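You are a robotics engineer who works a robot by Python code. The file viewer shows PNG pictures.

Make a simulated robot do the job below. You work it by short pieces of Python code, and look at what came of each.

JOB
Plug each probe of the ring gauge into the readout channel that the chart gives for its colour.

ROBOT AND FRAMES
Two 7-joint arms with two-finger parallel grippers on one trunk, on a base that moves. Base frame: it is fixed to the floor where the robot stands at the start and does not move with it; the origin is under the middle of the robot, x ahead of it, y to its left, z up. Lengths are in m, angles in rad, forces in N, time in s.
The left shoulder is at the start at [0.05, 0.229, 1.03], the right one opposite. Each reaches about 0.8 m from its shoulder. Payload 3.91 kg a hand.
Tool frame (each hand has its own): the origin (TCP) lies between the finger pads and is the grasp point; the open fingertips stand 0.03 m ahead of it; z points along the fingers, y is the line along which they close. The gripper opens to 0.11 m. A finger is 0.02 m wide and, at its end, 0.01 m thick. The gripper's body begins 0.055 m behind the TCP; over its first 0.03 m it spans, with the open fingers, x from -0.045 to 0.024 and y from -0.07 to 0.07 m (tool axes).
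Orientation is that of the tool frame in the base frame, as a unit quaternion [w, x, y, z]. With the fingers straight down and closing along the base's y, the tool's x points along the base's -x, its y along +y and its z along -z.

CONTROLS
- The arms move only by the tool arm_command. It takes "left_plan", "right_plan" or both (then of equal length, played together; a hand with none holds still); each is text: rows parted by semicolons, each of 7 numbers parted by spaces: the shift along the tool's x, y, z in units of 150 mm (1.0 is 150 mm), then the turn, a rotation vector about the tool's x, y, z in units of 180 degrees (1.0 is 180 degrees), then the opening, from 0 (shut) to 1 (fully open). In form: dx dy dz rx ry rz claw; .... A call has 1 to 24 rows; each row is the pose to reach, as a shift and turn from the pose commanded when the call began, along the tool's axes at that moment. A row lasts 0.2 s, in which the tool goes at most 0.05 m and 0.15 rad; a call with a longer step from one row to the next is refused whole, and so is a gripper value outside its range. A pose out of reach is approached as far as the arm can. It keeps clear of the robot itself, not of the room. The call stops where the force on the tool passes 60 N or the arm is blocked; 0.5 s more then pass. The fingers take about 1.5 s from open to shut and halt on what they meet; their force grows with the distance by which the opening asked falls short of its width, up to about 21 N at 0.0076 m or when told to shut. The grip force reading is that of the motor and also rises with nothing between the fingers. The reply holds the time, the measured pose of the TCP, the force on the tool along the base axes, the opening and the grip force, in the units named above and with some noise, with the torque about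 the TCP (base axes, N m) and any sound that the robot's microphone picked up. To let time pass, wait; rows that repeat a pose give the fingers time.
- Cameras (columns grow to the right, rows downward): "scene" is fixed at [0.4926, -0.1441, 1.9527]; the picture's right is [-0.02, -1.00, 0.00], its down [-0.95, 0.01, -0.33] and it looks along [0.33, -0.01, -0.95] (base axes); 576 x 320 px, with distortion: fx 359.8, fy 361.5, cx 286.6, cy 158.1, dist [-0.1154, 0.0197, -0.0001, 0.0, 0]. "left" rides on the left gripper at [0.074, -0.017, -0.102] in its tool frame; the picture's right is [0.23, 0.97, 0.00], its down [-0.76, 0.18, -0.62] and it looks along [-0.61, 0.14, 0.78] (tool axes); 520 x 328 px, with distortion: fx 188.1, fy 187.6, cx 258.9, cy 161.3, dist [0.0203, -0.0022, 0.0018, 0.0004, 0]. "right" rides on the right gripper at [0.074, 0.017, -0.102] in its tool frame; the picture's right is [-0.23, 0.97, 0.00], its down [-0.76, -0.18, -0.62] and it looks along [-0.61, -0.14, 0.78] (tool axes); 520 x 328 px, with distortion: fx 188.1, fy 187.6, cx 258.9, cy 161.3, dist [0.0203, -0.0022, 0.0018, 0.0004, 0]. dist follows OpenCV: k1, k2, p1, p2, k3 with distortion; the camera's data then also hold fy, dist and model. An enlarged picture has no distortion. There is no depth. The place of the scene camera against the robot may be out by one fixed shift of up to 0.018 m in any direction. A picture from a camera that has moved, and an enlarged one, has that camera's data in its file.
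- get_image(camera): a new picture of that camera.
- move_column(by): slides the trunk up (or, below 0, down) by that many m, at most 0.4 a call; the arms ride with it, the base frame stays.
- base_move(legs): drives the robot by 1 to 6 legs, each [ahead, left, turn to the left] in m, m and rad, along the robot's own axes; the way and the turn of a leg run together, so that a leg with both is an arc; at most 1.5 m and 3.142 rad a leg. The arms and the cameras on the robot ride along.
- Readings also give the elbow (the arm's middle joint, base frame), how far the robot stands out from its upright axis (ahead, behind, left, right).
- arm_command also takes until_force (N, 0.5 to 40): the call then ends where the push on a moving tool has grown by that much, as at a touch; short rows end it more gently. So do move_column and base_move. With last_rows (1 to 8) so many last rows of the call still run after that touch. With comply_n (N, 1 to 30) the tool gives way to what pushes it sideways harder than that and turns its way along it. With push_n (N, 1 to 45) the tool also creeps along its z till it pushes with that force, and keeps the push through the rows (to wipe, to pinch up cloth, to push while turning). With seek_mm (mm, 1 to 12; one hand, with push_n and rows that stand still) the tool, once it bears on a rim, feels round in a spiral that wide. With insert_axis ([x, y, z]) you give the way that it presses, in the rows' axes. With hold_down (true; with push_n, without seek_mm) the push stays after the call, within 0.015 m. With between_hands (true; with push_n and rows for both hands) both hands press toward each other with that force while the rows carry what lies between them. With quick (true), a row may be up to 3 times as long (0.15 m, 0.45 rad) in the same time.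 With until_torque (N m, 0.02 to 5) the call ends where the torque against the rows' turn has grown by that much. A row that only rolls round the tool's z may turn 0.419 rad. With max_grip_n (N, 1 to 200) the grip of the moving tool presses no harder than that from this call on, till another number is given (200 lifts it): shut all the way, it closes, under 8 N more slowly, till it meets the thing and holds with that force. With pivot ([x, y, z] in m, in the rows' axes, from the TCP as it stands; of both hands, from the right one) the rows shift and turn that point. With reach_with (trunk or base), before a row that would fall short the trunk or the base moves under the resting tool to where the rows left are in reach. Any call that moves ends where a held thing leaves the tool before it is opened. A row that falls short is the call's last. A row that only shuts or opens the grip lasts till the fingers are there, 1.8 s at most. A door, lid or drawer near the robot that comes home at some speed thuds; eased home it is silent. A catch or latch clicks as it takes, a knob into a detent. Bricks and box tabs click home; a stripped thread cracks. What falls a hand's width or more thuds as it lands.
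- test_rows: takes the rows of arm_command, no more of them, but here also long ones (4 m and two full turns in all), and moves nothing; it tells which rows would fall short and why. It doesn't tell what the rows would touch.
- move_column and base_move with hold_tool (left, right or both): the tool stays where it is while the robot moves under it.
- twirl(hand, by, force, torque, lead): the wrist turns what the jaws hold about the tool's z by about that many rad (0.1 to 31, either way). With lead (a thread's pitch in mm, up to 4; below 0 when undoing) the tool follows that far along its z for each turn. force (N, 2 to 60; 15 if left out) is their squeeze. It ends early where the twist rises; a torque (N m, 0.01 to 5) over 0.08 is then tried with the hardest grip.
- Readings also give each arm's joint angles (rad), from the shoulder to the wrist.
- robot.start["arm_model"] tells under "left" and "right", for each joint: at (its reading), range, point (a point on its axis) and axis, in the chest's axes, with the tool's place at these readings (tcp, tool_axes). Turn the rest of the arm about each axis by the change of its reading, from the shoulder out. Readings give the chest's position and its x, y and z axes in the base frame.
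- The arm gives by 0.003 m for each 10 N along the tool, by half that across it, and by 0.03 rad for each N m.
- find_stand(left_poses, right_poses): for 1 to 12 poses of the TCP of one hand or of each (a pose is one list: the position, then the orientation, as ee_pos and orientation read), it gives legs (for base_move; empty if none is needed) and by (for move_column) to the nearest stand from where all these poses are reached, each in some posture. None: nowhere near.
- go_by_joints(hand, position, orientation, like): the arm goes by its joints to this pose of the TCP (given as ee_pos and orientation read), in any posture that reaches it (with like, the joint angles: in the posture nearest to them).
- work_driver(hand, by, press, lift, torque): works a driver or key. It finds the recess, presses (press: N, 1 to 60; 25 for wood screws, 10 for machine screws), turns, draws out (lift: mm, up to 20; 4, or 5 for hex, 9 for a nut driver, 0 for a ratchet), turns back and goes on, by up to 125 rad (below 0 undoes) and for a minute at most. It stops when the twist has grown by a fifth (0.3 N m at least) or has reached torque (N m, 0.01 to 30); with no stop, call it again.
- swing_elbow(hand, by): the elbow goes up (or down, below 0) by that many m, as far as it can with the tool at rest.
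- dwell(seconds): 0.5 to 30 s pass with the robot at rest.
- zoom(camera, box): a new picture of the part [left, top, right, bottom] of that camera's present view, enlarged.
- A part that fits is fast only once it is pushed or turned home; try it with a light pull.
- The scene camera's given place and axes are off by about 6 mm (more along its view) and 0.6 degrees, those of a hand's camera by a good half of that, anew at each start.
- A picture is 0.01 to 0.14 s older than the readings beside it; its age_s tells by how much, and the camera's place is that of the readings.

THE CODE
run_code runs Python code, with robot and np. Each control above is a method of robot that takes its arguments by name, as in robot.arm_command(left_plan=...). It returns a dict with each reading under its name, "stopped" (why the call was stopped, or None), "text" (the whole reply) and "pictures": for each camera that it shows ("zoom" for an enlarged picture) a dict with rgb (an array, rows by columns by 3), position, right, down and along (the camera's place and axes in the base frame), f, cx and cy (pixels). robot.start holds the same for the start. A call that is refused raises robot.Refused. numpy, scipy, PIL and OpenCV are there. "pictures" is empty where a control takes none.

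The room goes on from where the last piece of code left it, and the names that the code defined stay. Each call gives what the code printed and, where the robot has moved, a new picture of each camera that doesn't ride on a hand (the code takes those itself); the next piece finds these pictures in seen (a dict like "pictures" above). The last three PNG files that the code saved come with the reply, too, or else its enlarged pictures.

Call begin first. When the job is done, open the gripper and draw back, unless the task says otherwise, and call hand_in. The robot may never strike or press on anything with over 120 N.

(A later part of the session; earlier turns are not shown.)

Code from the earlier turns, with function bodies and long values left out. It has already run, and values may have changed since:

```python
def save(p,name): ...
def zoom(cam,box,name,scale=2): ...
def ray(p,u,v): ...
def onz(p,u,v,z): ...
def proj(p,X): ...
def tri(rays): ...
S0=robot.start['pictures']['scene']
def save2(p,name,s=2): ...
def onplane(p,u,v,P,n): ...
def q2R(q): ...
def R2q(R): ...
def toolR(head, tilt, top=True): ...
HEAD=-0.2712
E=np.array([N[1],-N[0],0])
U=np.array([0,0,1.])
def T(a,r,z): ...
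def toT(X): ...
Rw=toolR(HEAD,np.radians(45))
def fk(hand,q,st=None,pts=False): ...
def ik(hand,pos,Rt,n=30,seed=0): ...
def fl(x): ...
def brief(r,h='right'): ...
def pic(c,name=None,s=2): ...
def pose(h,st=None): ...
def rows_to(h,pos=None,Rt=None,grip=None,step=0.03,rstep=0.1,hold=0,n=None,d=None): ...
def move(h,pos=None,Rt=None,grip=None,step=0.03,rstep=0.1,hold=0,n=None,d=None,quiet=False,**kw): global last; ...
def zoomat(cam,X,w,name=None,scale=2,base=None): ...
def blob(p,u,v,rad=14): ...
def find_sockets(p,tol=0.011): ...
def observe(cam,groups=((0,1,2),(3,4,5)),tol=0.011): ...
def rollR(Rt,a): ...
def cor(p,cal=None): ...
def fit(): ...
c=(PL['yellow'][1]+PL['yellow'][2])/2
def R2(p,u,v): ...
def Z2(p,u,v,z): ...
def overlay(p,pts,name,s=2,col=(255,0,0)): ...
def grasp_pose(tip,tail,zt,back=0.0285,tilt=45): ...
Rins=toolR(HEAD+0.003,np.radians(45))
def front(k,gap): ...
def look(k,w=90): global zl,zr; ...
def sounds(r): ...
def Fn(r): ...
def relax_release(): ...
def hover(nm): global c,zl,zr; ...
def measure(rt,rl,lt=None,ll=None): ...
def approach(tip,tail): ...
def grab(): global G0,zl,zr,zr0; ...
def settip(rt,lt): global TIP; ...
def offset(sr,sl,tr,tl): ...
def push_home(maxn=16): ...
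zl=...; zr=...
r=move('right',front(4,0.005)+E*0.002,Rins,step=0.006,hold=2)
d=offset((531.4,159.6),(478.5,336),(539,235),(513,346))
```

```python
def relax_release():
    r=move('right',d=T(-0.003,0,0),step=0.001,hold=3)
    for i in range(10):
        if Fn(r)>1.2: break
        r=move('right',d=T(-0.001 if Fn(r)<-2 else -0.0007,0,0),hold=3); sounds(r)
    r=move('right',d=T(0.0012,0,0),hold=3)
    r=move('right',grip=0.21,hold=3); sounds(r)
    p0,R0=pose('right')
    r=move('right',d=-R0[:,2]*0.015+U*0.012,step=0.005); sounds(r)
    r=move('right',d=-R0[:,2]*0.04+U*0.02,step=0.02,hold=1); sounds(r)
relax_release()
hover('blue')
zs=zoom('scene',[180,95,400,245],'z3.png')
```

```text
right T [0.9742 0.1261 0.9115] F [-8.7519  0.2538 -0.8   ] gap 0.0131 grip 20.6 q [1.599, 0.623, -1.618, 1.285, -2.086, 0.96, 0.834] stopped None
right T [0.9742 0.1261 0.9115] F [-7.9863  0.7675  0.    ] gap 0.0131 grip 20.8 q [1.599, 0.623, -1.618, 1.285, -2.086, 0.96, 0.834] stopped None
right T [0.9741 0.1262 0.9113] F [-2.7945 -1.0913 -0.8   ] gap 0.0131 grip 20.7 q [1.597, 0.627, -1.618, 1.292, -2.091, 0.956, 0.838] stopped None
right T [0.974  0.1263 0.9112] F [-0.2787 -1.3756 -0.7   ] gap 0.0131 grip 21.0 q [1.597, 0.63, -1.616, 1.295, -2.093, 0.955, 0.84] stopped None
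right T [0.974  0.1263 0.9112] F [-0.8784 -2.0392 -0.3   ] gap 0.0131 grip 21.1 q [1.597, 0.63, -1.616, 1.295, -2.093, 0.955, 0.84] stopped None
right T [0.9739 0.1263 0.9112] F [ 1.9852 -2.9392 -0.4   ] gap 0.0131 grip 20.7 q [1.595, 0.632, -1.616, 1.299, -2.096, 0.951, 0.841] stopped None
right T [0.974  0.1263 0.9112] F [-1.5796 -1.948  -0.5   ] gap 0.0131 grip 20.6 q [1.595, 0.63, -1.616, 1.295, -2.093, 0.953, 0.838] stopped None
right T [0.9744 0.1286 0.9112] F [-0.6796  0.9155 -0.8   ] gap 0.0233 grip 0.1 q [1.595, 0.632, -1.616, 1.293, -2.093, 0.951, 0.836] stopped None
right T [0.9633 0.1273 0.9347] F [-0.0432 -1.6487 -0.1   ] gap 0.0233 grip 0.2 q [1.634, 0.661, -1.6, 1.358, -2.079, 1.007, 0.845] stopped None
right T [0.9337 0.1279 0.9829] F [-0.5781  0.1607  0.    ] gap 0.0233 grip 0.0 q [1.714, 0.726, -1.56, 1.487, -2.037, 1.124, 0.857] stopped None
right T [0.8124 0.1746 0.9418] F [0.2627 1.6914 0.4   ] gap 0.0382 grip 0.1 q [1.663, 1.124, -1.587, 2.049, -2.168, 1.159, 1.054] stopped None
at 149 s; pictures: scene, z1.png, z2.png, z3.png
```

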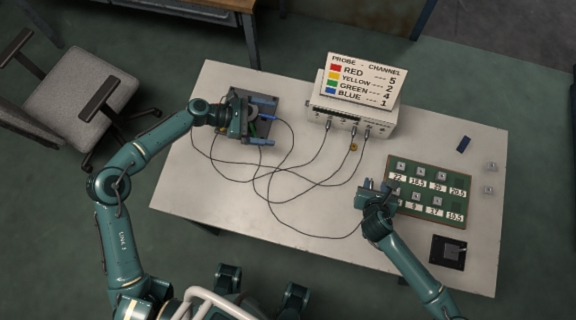

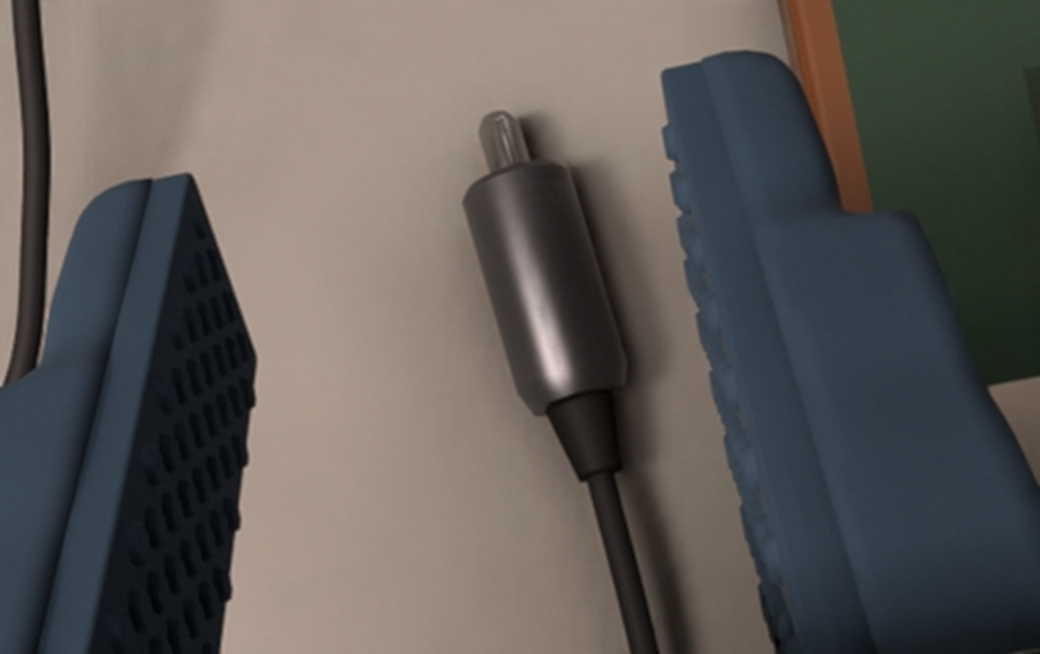

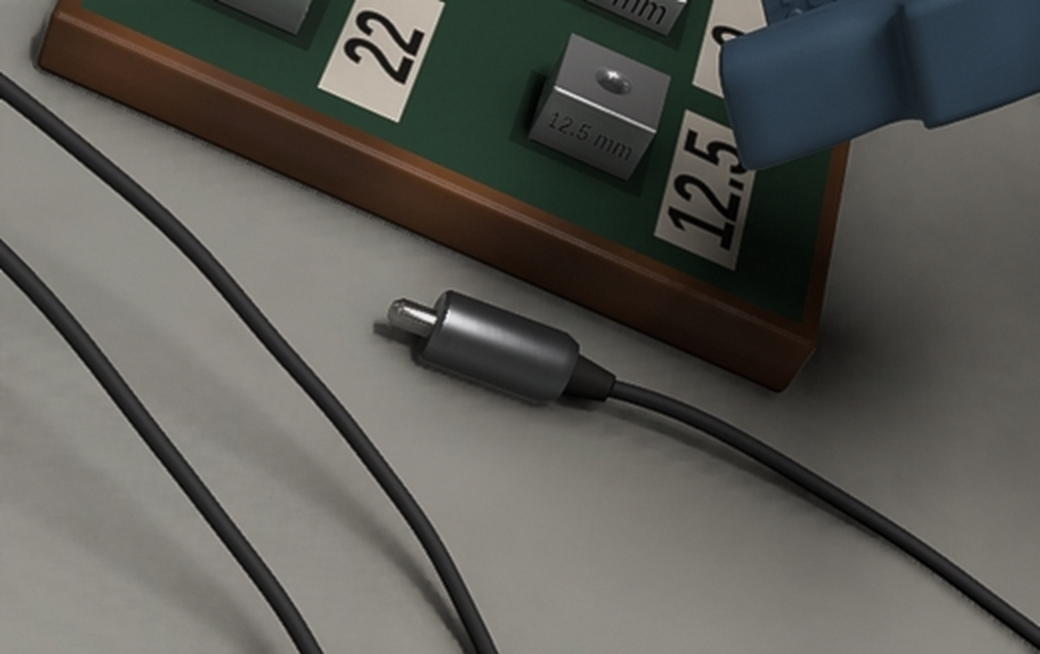

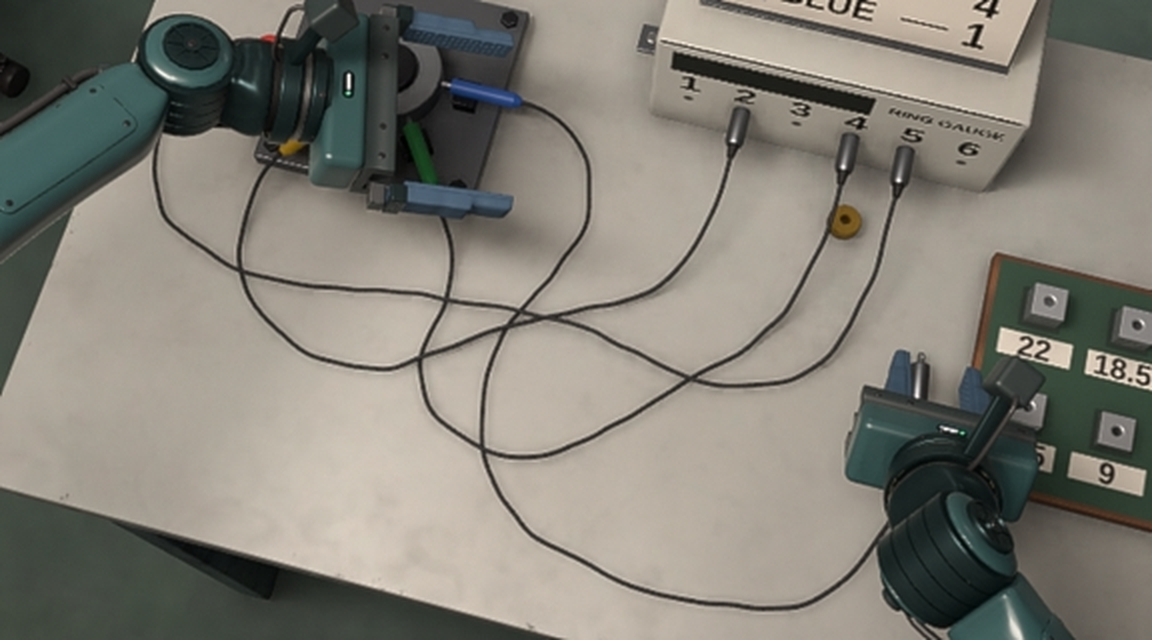

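```python
tip,tail=measure((497,112),(601,474),(390,311),(611,387))
print('tray bottom edge',toT(Z2(zl,780,392,0.84)),toT(Z2(zl,40,70,0.84)),'top edge',toT(Z2(zr,800,0,0.855)),toT(Z2(zr,845,205,0.855)))
print('block',toT(Z2(zl,613,80,0.868)))
gp,gR=grasp_pose(tip.copy(),tail.copy(),0.84)
for x,y,z_ in [(-.01,.0225,.03),(-.012,.028,.01),(-.012,.03,-.03),(-.045,.07,-.055),(.024,.07,-.055)]:
    print([toT(gp+gR@np.array([x,s*y,z_])) for s in (1,-1)])
```

```text
right only [0.8659 0.1729 0.8465] [0.8179 0.178  0.8465] 0.04835029986257848
tri [0.8677 0.173  0.8445] 0.0009982517296309187 [0.819  0.1782 0.8457] 0.001110221303408635
tray bottom edge [0.7819 0.2116 0.84  ] [0.9576 0.2102 0.84  ] top edge [0.8686 0.2114 0.855 ] [0.8429 0.212  0.855 ]
block [0.8432 0.2461 0.868 ]
[array([0.84  , 0.1983, 0.84  ]), array([0.8352, 0.1535, 0.84  ])]
[array([0.8251, 0.2054, 0.8527]), array([0.8192, 0.1497, 0.8527])]
[array([0.7972, 0.2103, 0.881 ]), array([0.7908, 0.1507, 0.881 ])]
[array([0.7606, 0.2544, 0.8754]), array([0.7458, 0.1152, 0.8754])]
[array([0.8091, 0.2493, 0.9241]), array([0.7944, 0.1101, 0.9241])]
at 149 s; pictures: none, as the robot has not moved
```

```python
move('right',gp+U*0.03,gR,grip=0.22,step=0.02,hold=3)
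move('right',gp+U*0.015,gR,step=0.006,hold=3)
err=toT(gp-pose('right')[0]); print('err',err)
r=move('right',d=T(err[0],err[1],-0.019),step=0.0015,until_force=3)
if abs(r['right_ee_pos'][2]-0.8685)<0.002: grab()
else: zr=zoomat('right',c,130,'z1.png'); zl=zoomat('left',c,90,'z2.png')
```

```text
right T [0.824  0.1772 0.8967] F [-0.3905  0.8351 -0.4   ] gap 0.024 grip 0.1 q [1.571, 1.133, -1.637, 1.988, -2.22, 0.981, 0.96] stopped None
right T [0.8236 0.1769 0.8846] F [-1.322   0.4714 -1.1   ] gap 0.024 grip 0.0 q [1.541, 1.129, -1.646, 1.984, -2.257, 0.962, 0.981] stopped None
err [-0.0001  0.0005 -0.0163]
right T [0.8236 0.178  0.8688] F [-0.0268 -0.0963  0.2   ] gap 0.024 grip 0.1 q [1.503, 1.127, -1.651, 1.976, -2.3, 0.934, 1.002] stopped stopped in row 13 (right hand): the force on the tool changed by as much as was asked; the commanded pose now lies on the row's line, as far along as the tool got
right T [0.8235 0.1779 0.8688] F [ 0.5673 -0.5729 -0.2   ] gap 0.0179 grip 0.1 q [1.503, 1.127, -1.651, 1.976, -2.3, 0.934, 1.002] stopped None
right T [0.8235 0.1779 0.8688] F [-0.5137  0.7656  0.    ] gap 0.0126 grip 21.1 q [1.503, 1.127, -1.651, 1.976, -2.3, 0.934, 1.002] stopped None
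right T [0.8222 0.1771 0.9183] F [-0.3483 -1.2525 -0.2   ] gap 0.0126 grip 20.6 q [1.587, 1.138, -1.587, 1.993, -2.166, 1.028, 0.92] stopped None
at 159 s; pictures: scene, z1.png, z2.png, z3.png
```

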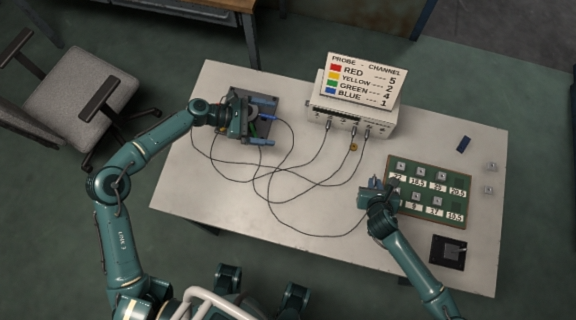

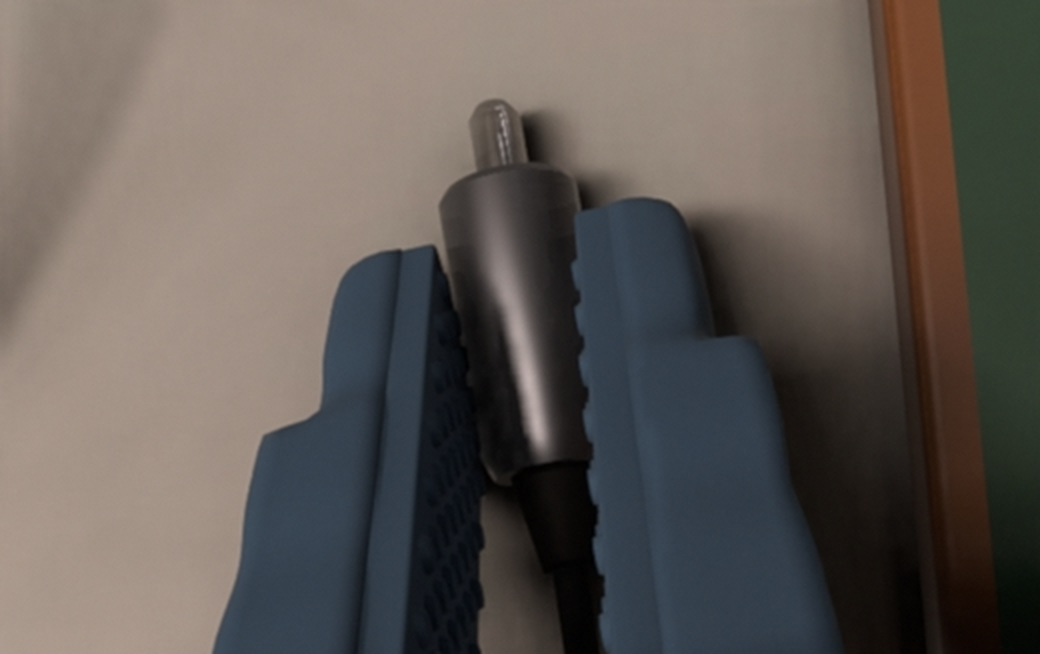

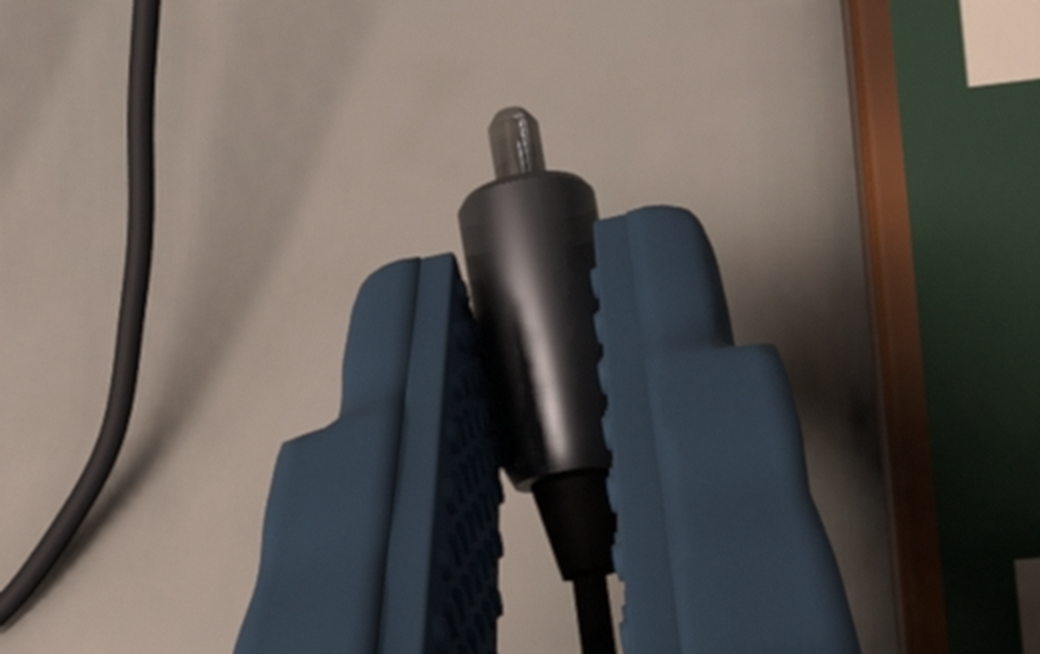

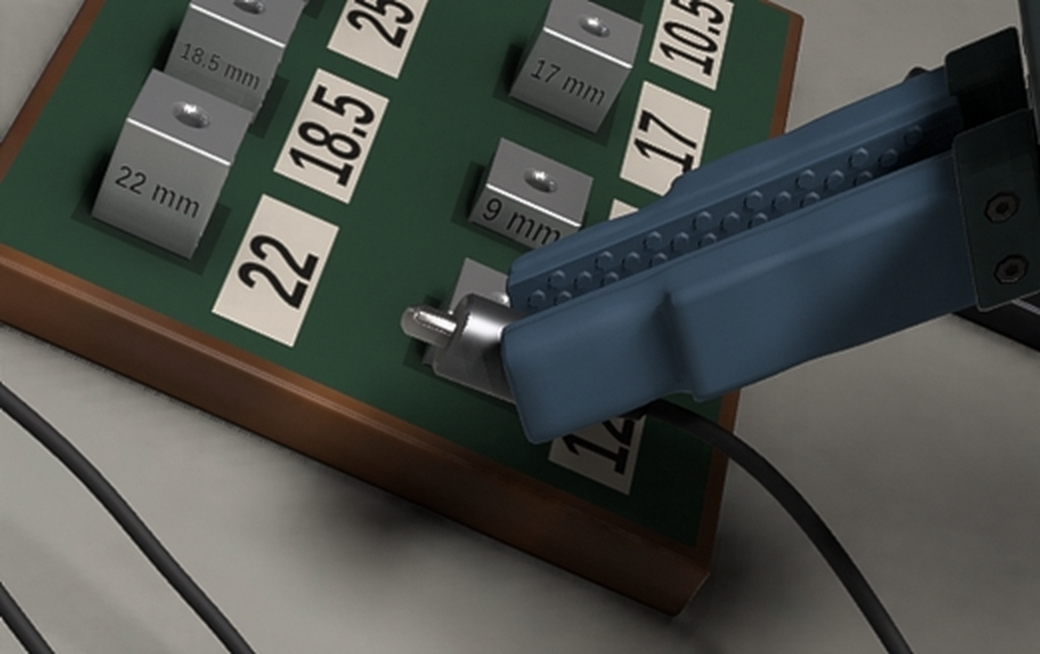

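```python
settip((513,108),(403,318))
move('left',d=T(0,-0.025,0.005),hold=1)
r=move('right',T(0.83,0.13,0.94),Rins,step=0.012); sounds(r)
r=move('right',T(0.87,-0.045,0.94),Rins,step=0.012,hold=1); sounds(r)
r=move('right',front(0,0.035)+U*0.005,Rins,step=0.012,hold=1); sounds(r)
r=move('right',front(0,0.006),Rins,step=0.006,hold=3); sounds(r)
look(0)
```

```text
tip tool [0.014  0.0004 0.0491] 0.0009892545170062093
left T [ 0.8998 -0.2039  1.005 ] F [ 0.5621  0.1551 -0.6   ] gap 0.1102 grip 0.0 q [2.077, 0.49, -2.489, 1.208, -2.627, -0.864, 1.393] stopped None
right T [0.8294 0.1311 0.9408] F [ 0.6157  0.3478 -0.6   ] gap 0.0126 grip 20.9 q [1.618, 0.97, -1.548, 1.983, -2.206, 1.215, 1.115] stopped None
right T [ 0.8691 -0.0452  0.939 ] F [-0.2998 -0.3318  0.    ] gap 0.0126 grip 21.0 q [1.59, 0.403, -1.529, 1.651, -2.3, 1.372, 1.299] stopped None
right T [ 0.9289 -0.0422  0.9175] F [ 0.0963 -0.0268 -0.5   ] gap 0.0126 grip 20.4 q [1.55, 0.321, -1.536, 1.386, -2.307, 1.237, 1.178] stopped None
right T [ 0.9513 -0.0442  0.9132] F [-0.6316 -0.032   0.4   ] gap 0.0126 grip 20.8 q [1.538, 0.267, -1.532, 1.243, -2.297, 1.176, 1.11] stopped None
sockets R {1: array([523.8141, 147.5314])} L {1: array([477.8115, 337.6148]), 3: array([702.0111,  42.2778])}
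at 168 s; pictures: scene, z1.png, z2.png
```

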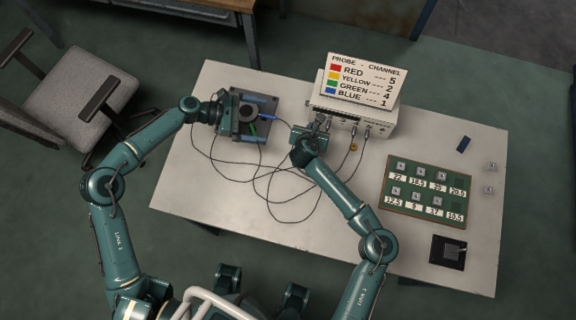

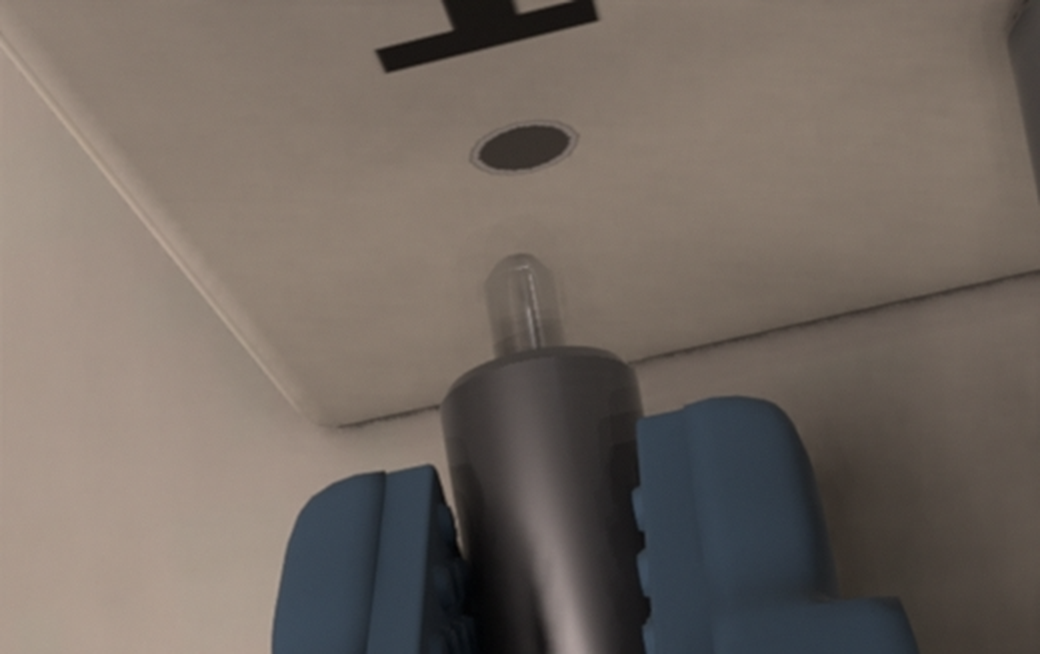

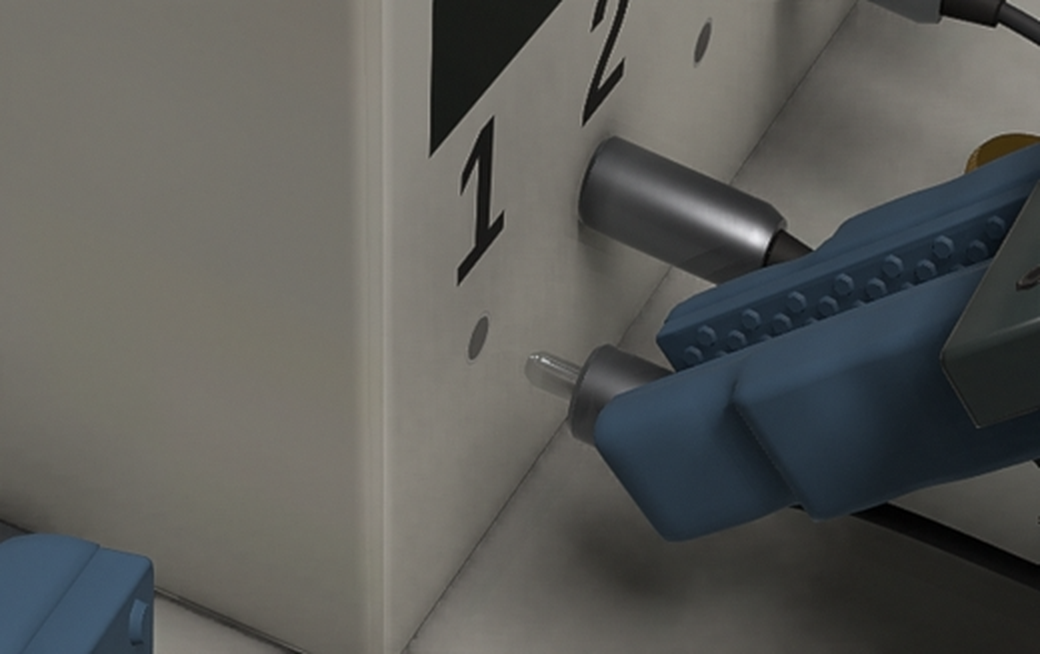

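```python
d=offset((524,147.5),(478,337.6),(520,264),(531,365))
move('right',d=T(d[0]-0.002,d[1],d[2]-0.0002),step=0.002,hold=3); look(0)
```

```text
[ 1.0056 -0.0429  0.8885] 0.0008611448106428401 [ 0.9966 -0.0445  0.8893] 0.0009929285028832805 delta mm [ 8.9553  1.5899 -0.7958]
right T [ 0.9605 -0.0418  0.914 ] F [-0.9423 -0.7759 -1.7   ] gap 0.0126 grip 20.4 q [1.538, 0.251, -1.531, 1.201, -2.29, 1.159, 1.086] stopped None
sockets R {} L {3: array([701.9505,  42.2802])}
at 170 s; pictures: scene, z1.png, z2.png
```

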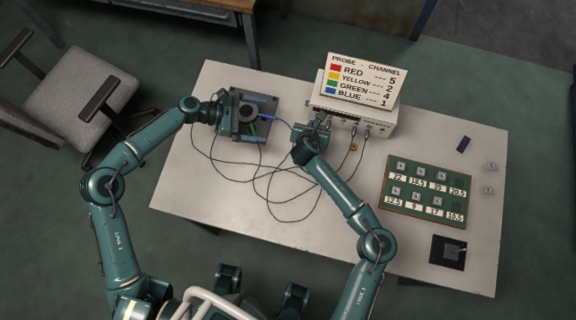

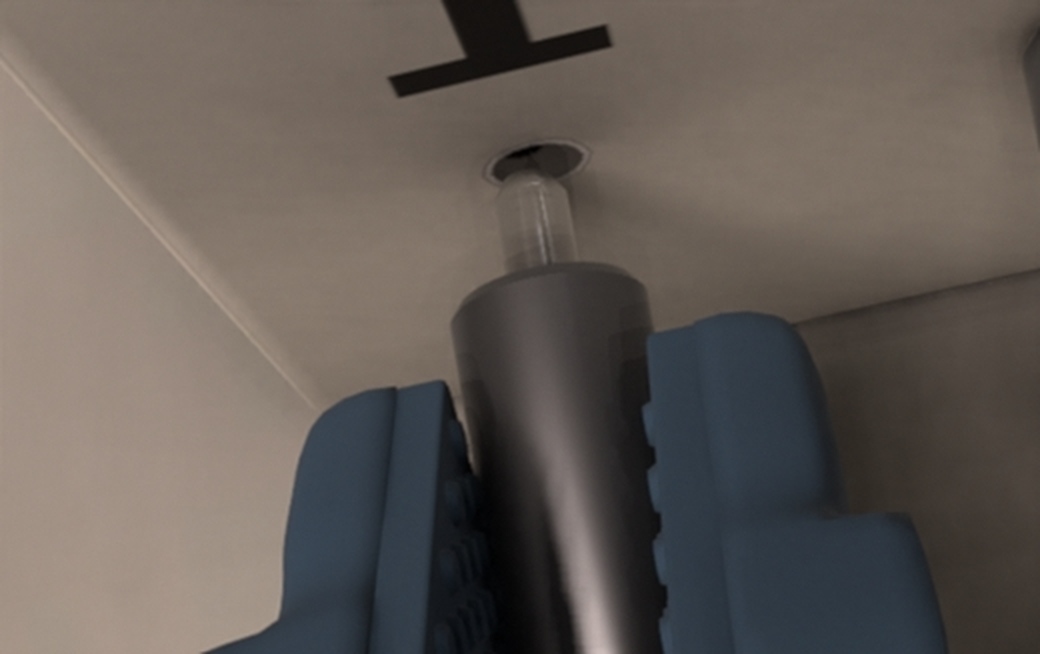

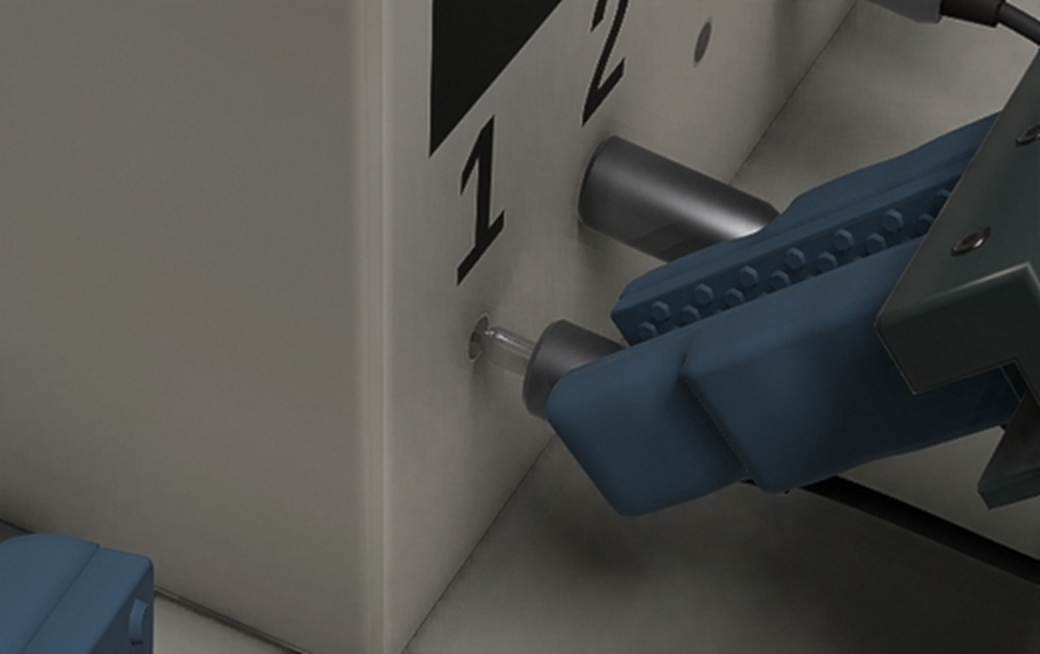

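```python
d=offset((537,161),(478,337.6),(532,179),(487,340))
move('right',d=T(0.0005,d[1],d[2]-0.0002),hold=3)
ok=push_home(); look(0)
```

```text
[ 1.0054 -0.0423  0.8876] 0.000326311341170775 [ 1.0038 -0.0428  0.8884] 0.0003595661068284119 delta mm [ 1.6057  0.4905 -0.7621]
right T [ 0.9597 -0.0426  0.9123] F [ 0.5461  0.4709 -1.    ] gap 0.0126 grip 20.4 q [1.536, 0.251, -1.531, 1.201, -2.292, 1.157, 1.087] stopped None
right T [ 0.9626 -0.0413  0.9114] F [-0.5513  0.2571 -0.1   ] gap 0.0126 grip 20.8 q [1.536, 0.248, -1.531, 1.189, -2.288, 1.154, 1.08] stopped None
right T [ 0.9628 -0.042   0.9122] F [-3.9553  1.8263 -0.7   ] gap 0.0126 grip 21.3 q [1.536, 0.241, -1.529, 1.173, -2.283, 1.154, 1.073] stopped None
right T [ 0.9653 -0.0422  0.9116] F [-5.6251  2.9134  0.2   ] gap 0.0126 grip 20.9 q [1.536, 0.236, -1.529, 1.162, -2.279, 1.152, 1.066] stopped None
right T [ 0.9657 -0.0421  0.9117] F [-7.5201  2.8175 -0.2   ] gap 0.0126 grip 20.6 q [1.536, 0.236, -1.527, 1.159, -2.276, 1.15, 1.061] stopped None
right T [ 0.966  -0.0423  0.9131] F [-8.9065  2.684  -0.3   ] gap 0.0126 grip 21.1 q [1.536, 0.232, -1.525, 1.15, -2.274, 1.15, 1.056] stopped None
right T [ 0.969  -0.0416  0.9133] F [-9.5546  1.0998  0.6   ] gap 0.0126 grip 21.2 q [1.536, 0.227, -1.524, 1.134, -2.269, 1.14, 1.044] stopped None
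right T [ 0.9705 -0.0402  0.9117] F [-8.3985  0.7783 -0.8   ] gap 0.0126 grip 21.0 q [1.536, 0.223, -1.524, 1.122, -2.267, 1.136, 1.037] stopped None
   >> heard: snap
right T [ 0.9709 -0.0403  0.9119] F [-14.0509   1.7272  -1.2   ] gap 0.0126 grip 21.3 q [1.536, 0.218, -1.522, 1.114, -2.26, 1.138, 1.03] stopped None
right T [ 0.9709 -0.0403  0.9119] F [-16.2668   2.3433   0.4   ] gap 0.0126 grip 20.9 q [1.536, 0.216, -1.522, 1.11, -2.26, 1.138, 1.028] stopped None
right T [ 0.971  -0.0403  0.9119] F [-19.3127   1.8409  -0.3   ] gap 0.0126 grip 20.9 q [1.536, 0.215, -1.52, 1.107, -2.255, 1.138, 1.023] stopped None
snapped True gone 0.011343341463511791
sockets R {} L {3: array([694.5769,  46.2436])}
at 183 s; pictures: scene, z1.png, z2.png
```

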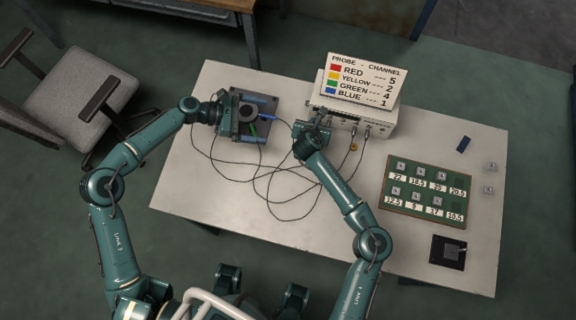

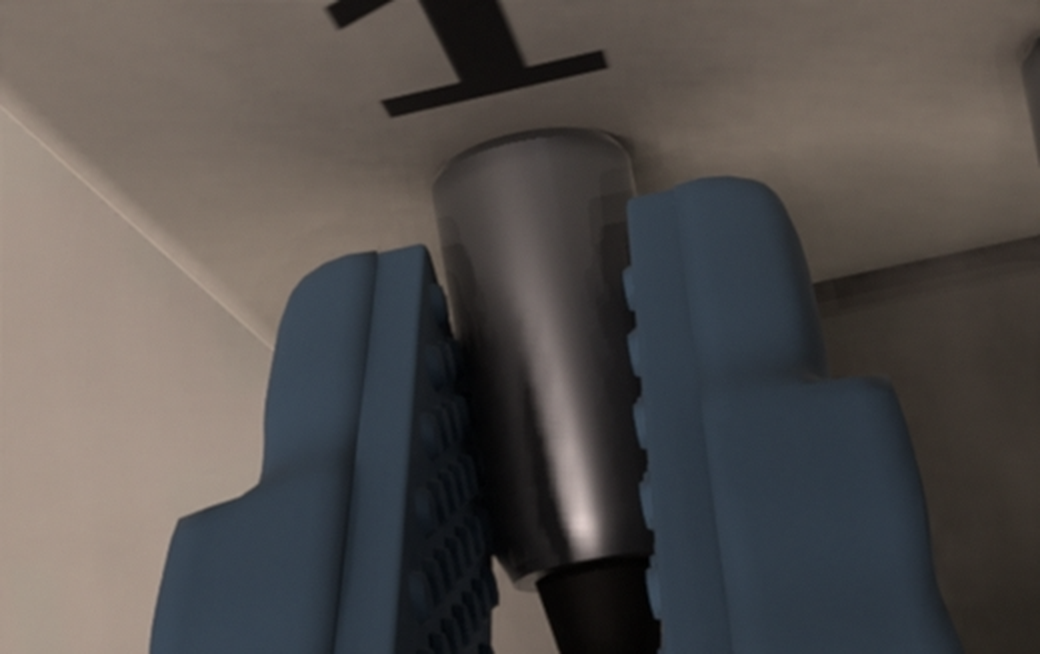

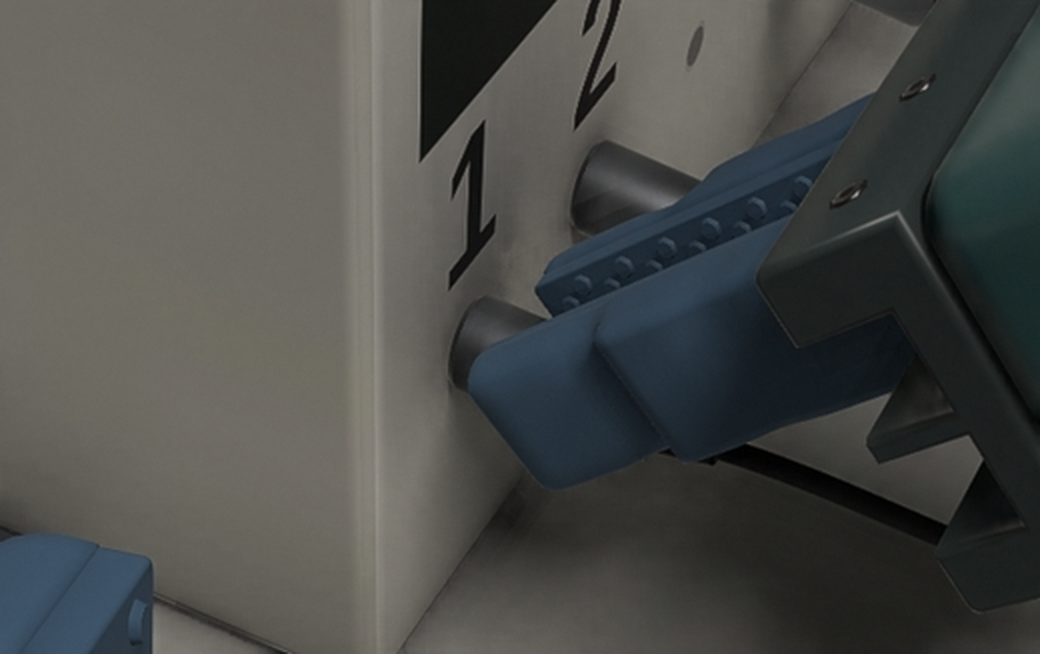

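```python
relax_release()
move('right',T(0.93,0.045,1.0),Rw,hold=2)
zr=zoomat('right',T(0.99,0.042,0.888),230,'z1.png')
move('right',T(0.78,0.24,1.06),Rw,grip=1.0,hold=2)
zl=zoomat('left',T(0.99,0.025,0.888),120,'z2.png')
move('left',T(0.74,-0.36,1.08),toolR(HEAD-np.radians(45),np.radians(60)),hold=2)
last=robot.dwell(seconds=3); sounds(last)
zs=zoom('scene',[175,75,405,240],'z3.png')
```

```text
right T [ 0.9709 -0.0403  0.9117] F [-13.5691   1.5932  -0.4   ] gap 0.0126 grip 21.2 q [1.536, 0.218, -1.522, 1.114, -2.262, 1.138, 1.03] stopped None
right T [ 0.9709 -0.0403  0.9116] F [-11.0106   1.0894  -0.1   ] gap 0.0126 grip 21.0 q [1.536, 0.22, -1.522, 1.119, -2.265, 1.136, 1.033] stopped None
right T [ 0.9708 -0.0401  0.9115] F [-8.5164 -0.0193 -0.9   ] gap 0.0126 grip 21.2 q [1.534, 0.223, -1.522, 1.122, -2.267, 1.134, 1.037] stopped None
right T [ 0.9708 -0.0401  0.9115] F [-5.792 -0.673 -0.3  ] gap 0.0126 grip 21.4 q [1.534, 0.225, -1.524, 1.127, -2.271, 1.133, 1.038] stopped None
right T [ 0.9708 -0.04    0.9114] F [-3.4689 -0.9038 -0.4   ] gap 0.0126 grip 21.4 q [1.534, 0.229, -1.524, 1.131, -2.272, 1.131, 1.042] stopped None
right T [ 0.9708 -0.04    0.9113] F [-0.3859 -1.761  -0.3   ] gap 0.0126 grip 20.5 q [1.534, 0.23, -1.524, 1.134, -2.278, 1.131, 1.045] stopped None
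right T [ 0.9707 -0.0399  0.9112] F [ 2.1511 -3.0892 -1.4   ] gap 0.0126 grip 20.5 q [1.532, 0.232, -1.524, 1.14, -2.279, 1.129, 1.047] stopped None
right T [ 0.9707 -0.04    0.9112] F [-0.2735 -2.1036  0.    ] gap 0.0126 grip 20.7 q [1.532, 0.23, -1.524, 1.136, -2.278, 1.129, 1.045] stopped None
right T [ 0.9715 -0.039   0.9126] F [-0.0804 -0.289   0.    ] gap 0.0232 grip 0.1 q [1.532, 0.232, -1.524, 1.136, -2.278, 1.129, 1.044] stopped None
right T [ 0.9603 -0.0398  0.9344] F [ 0.2303  0.4549 -0.2   ] gap 0.0232 grip 0.1 q [1.569, 0.258, -1.506, 1.201, -2.258, 1.183, 1.052] stopped None
right T [ 0.9333 -0.04    0.9834] F [-0.1767 -0.2622 -1.1   ] gap 0.0232 grip 0.1 q [1.716, 0.305, -1.555, 1.328, -2.136, 1.262, 1.103] stopped None
right T [0.9308 0.0442 0.9997] F [-0.289   0.0804  0.7   ] gap 0.0232 grip 0.1 q [1.726, 0.531, -1.522, 1.449, -2.089, 1.243, 0.988] stopped None
right T [0.7784 0.2402 1.0623] F [ 0.289  -0.0804 -0.3   ] gap 0.1101 grip 0.1 q [1.862, 1.264, -1.386, 1.99, -1.827, 1.375, 0.737] stopped None
left T [ 0.8393 -0.2642  1.0345] F [ 0.7012 -0.0912  0.1   ] gap 0.1102 grip 0.1 q [2.4, 0.763, -2.58, 1.634, -2.833, -0.597, 1.607] stopped None
at 202 s; pictures: scene, z1.png, z2.png, z3.png
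```

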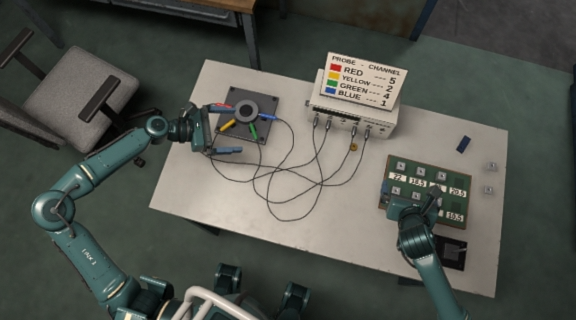

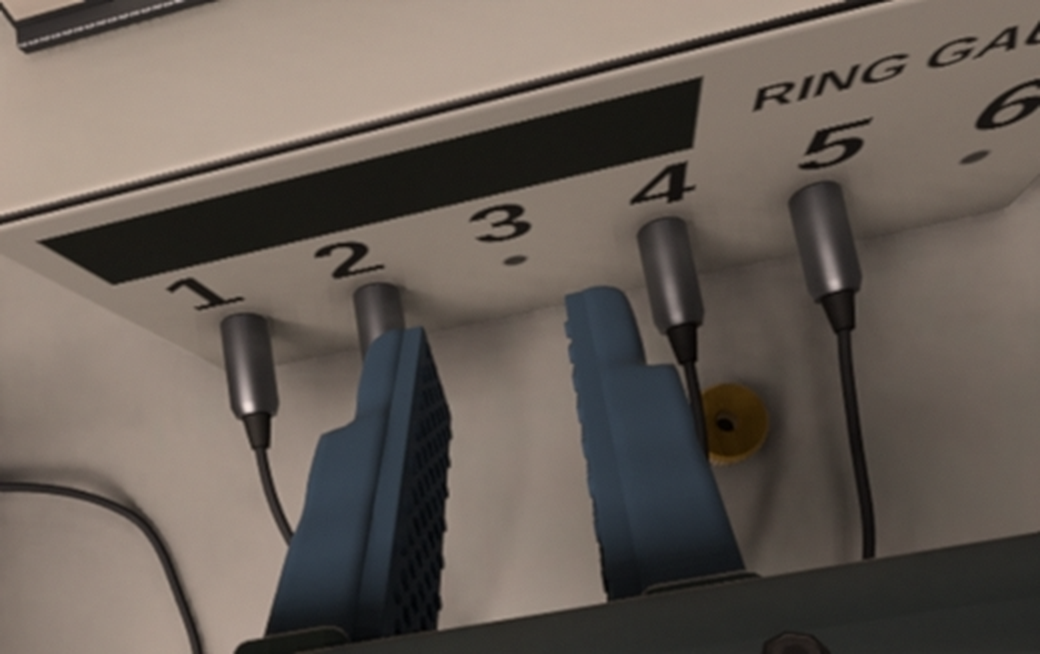

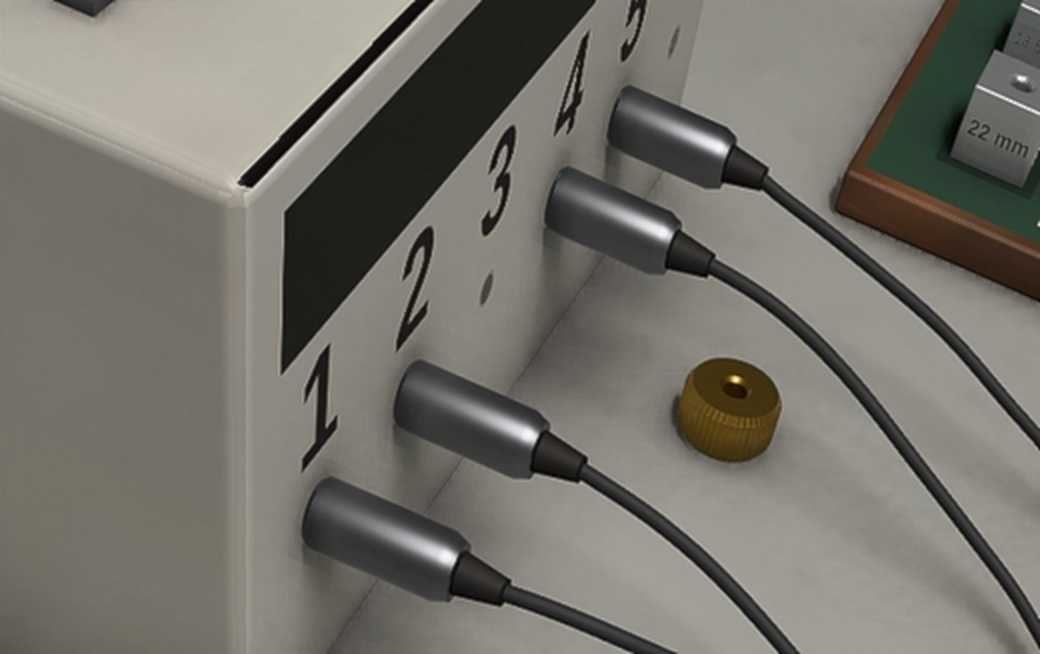

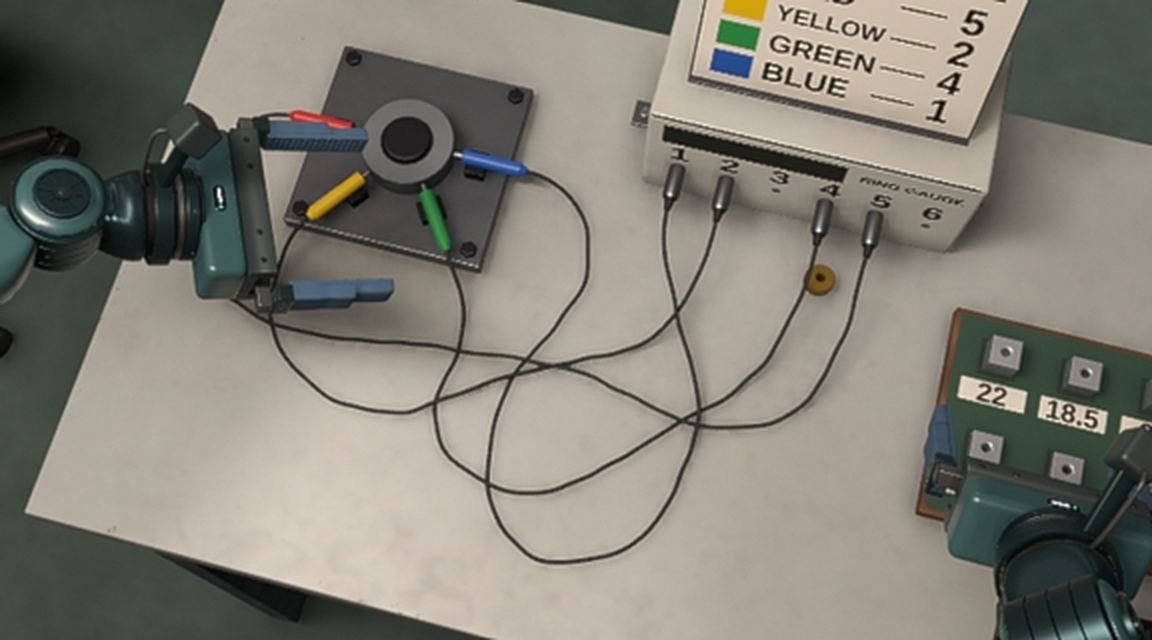

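```python
last=robot.move_column(by=0.06); sounds(last)
last=robot.base_move(legs=[[-0.2,0,0]]); print(last['stopped']); sounds(last); brief(last); brief(last,'left')
S1=pic('scene')
save2(np.vstack([S0['rgb'],S1['rgb']]) if False else {'rgb':np.vstack([S0['rgb'],S1['rgb']])},'cmp.png')
zs=zoom('scene',[175,75,405,240],'z3.png')
```

```text
None
right T [0.5786 0.2365 1.1221] F [-0.9099  0.4606  0.    ] gap 0.1101 grip 0.0 q [1.894, 1.264, -1.422, 1.988, -1.822, 1.367, 0.738] stopped None
left T [ 0.6385 -0.2674  1.0939] F [ 0.305  -0.3962  0.5   ] gap 0.1102 grip 0.0 q [2.386, 0.777, -2.557, 1.634, -2.866, -0.592, 1.627] stopped None
at 205 s; pictures: scene, cmp.png, z3.png
```

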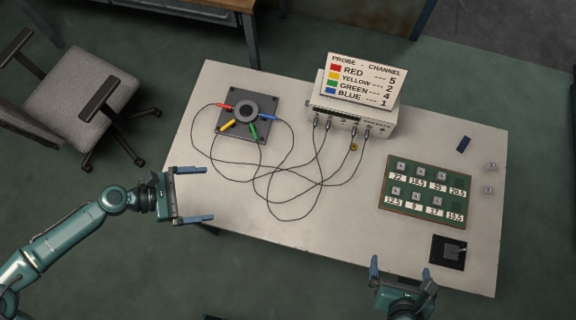

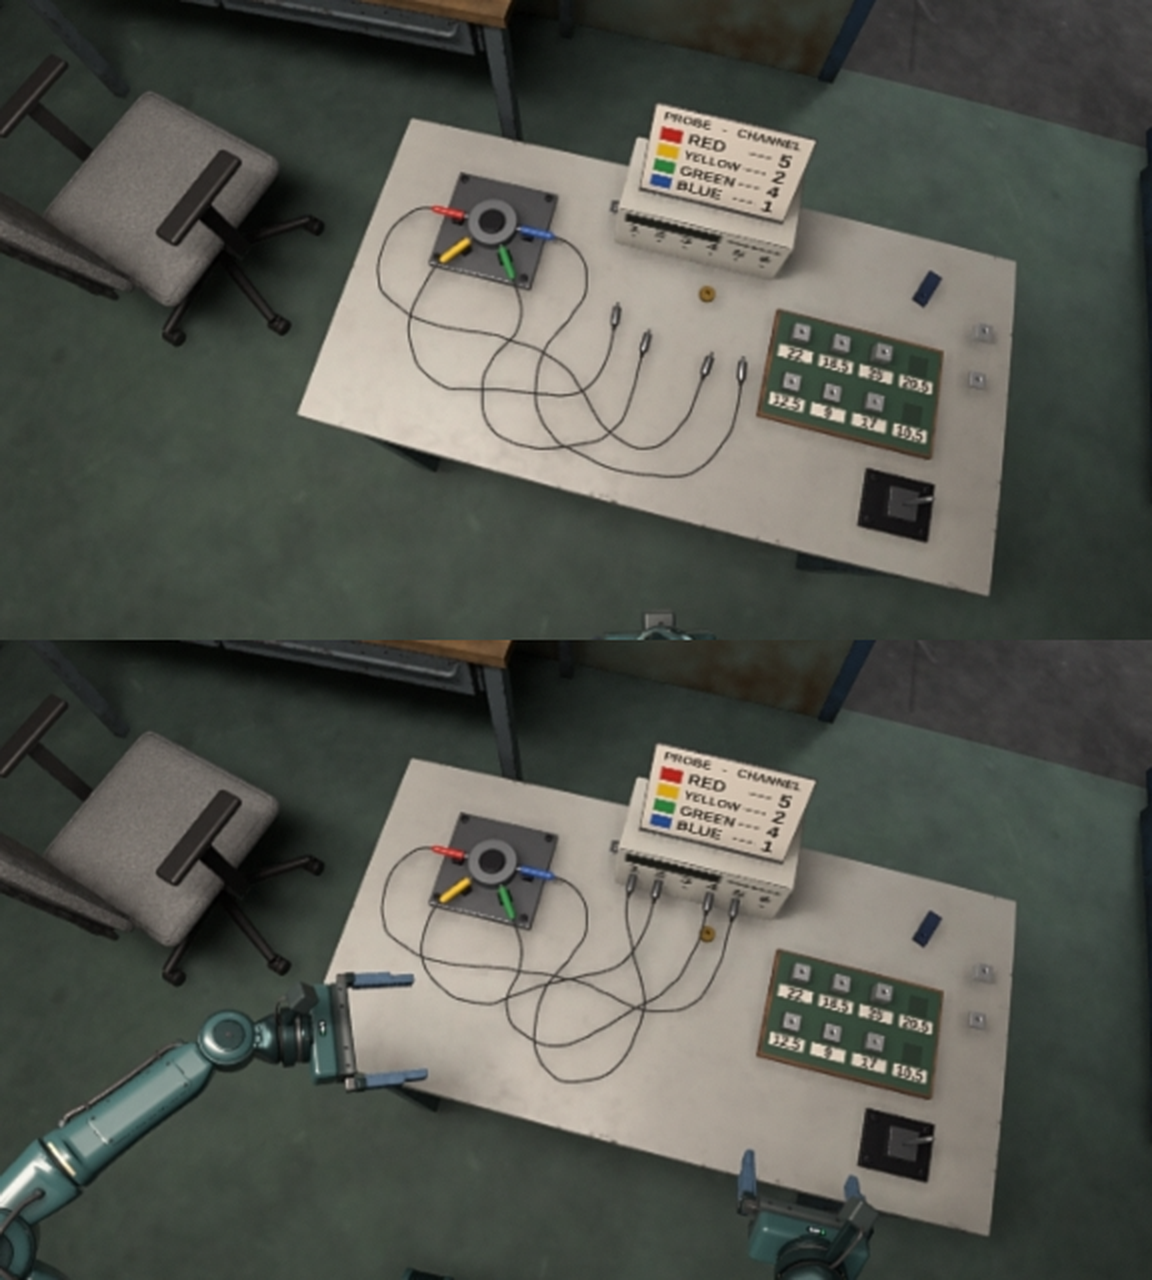

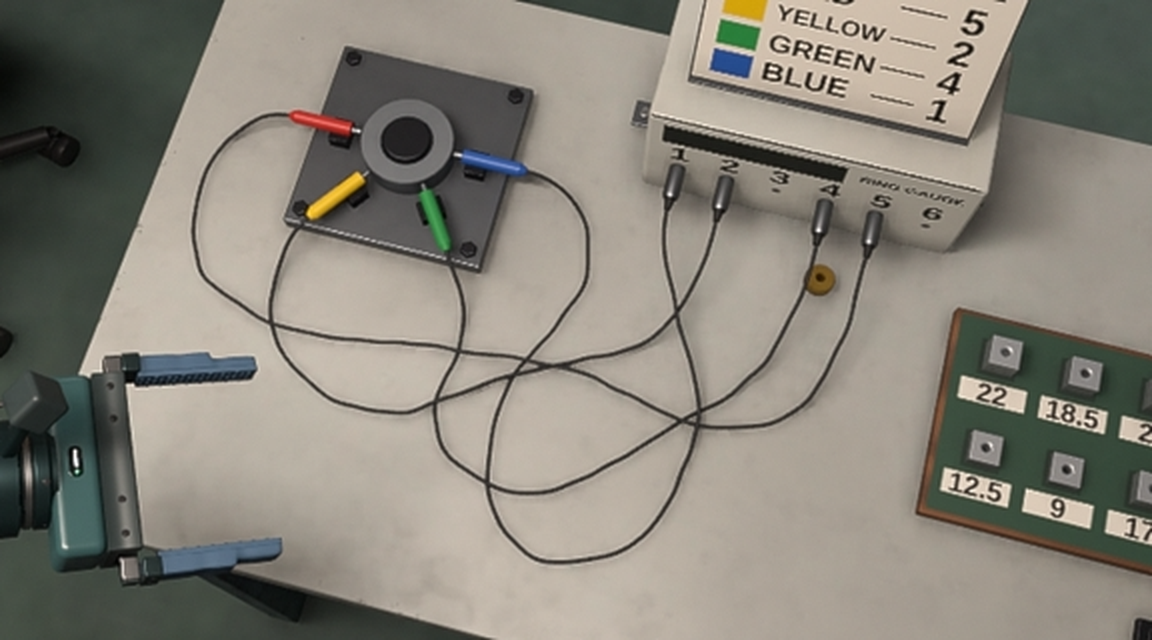

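Request:
hand_in()

```text
Handed in.
```

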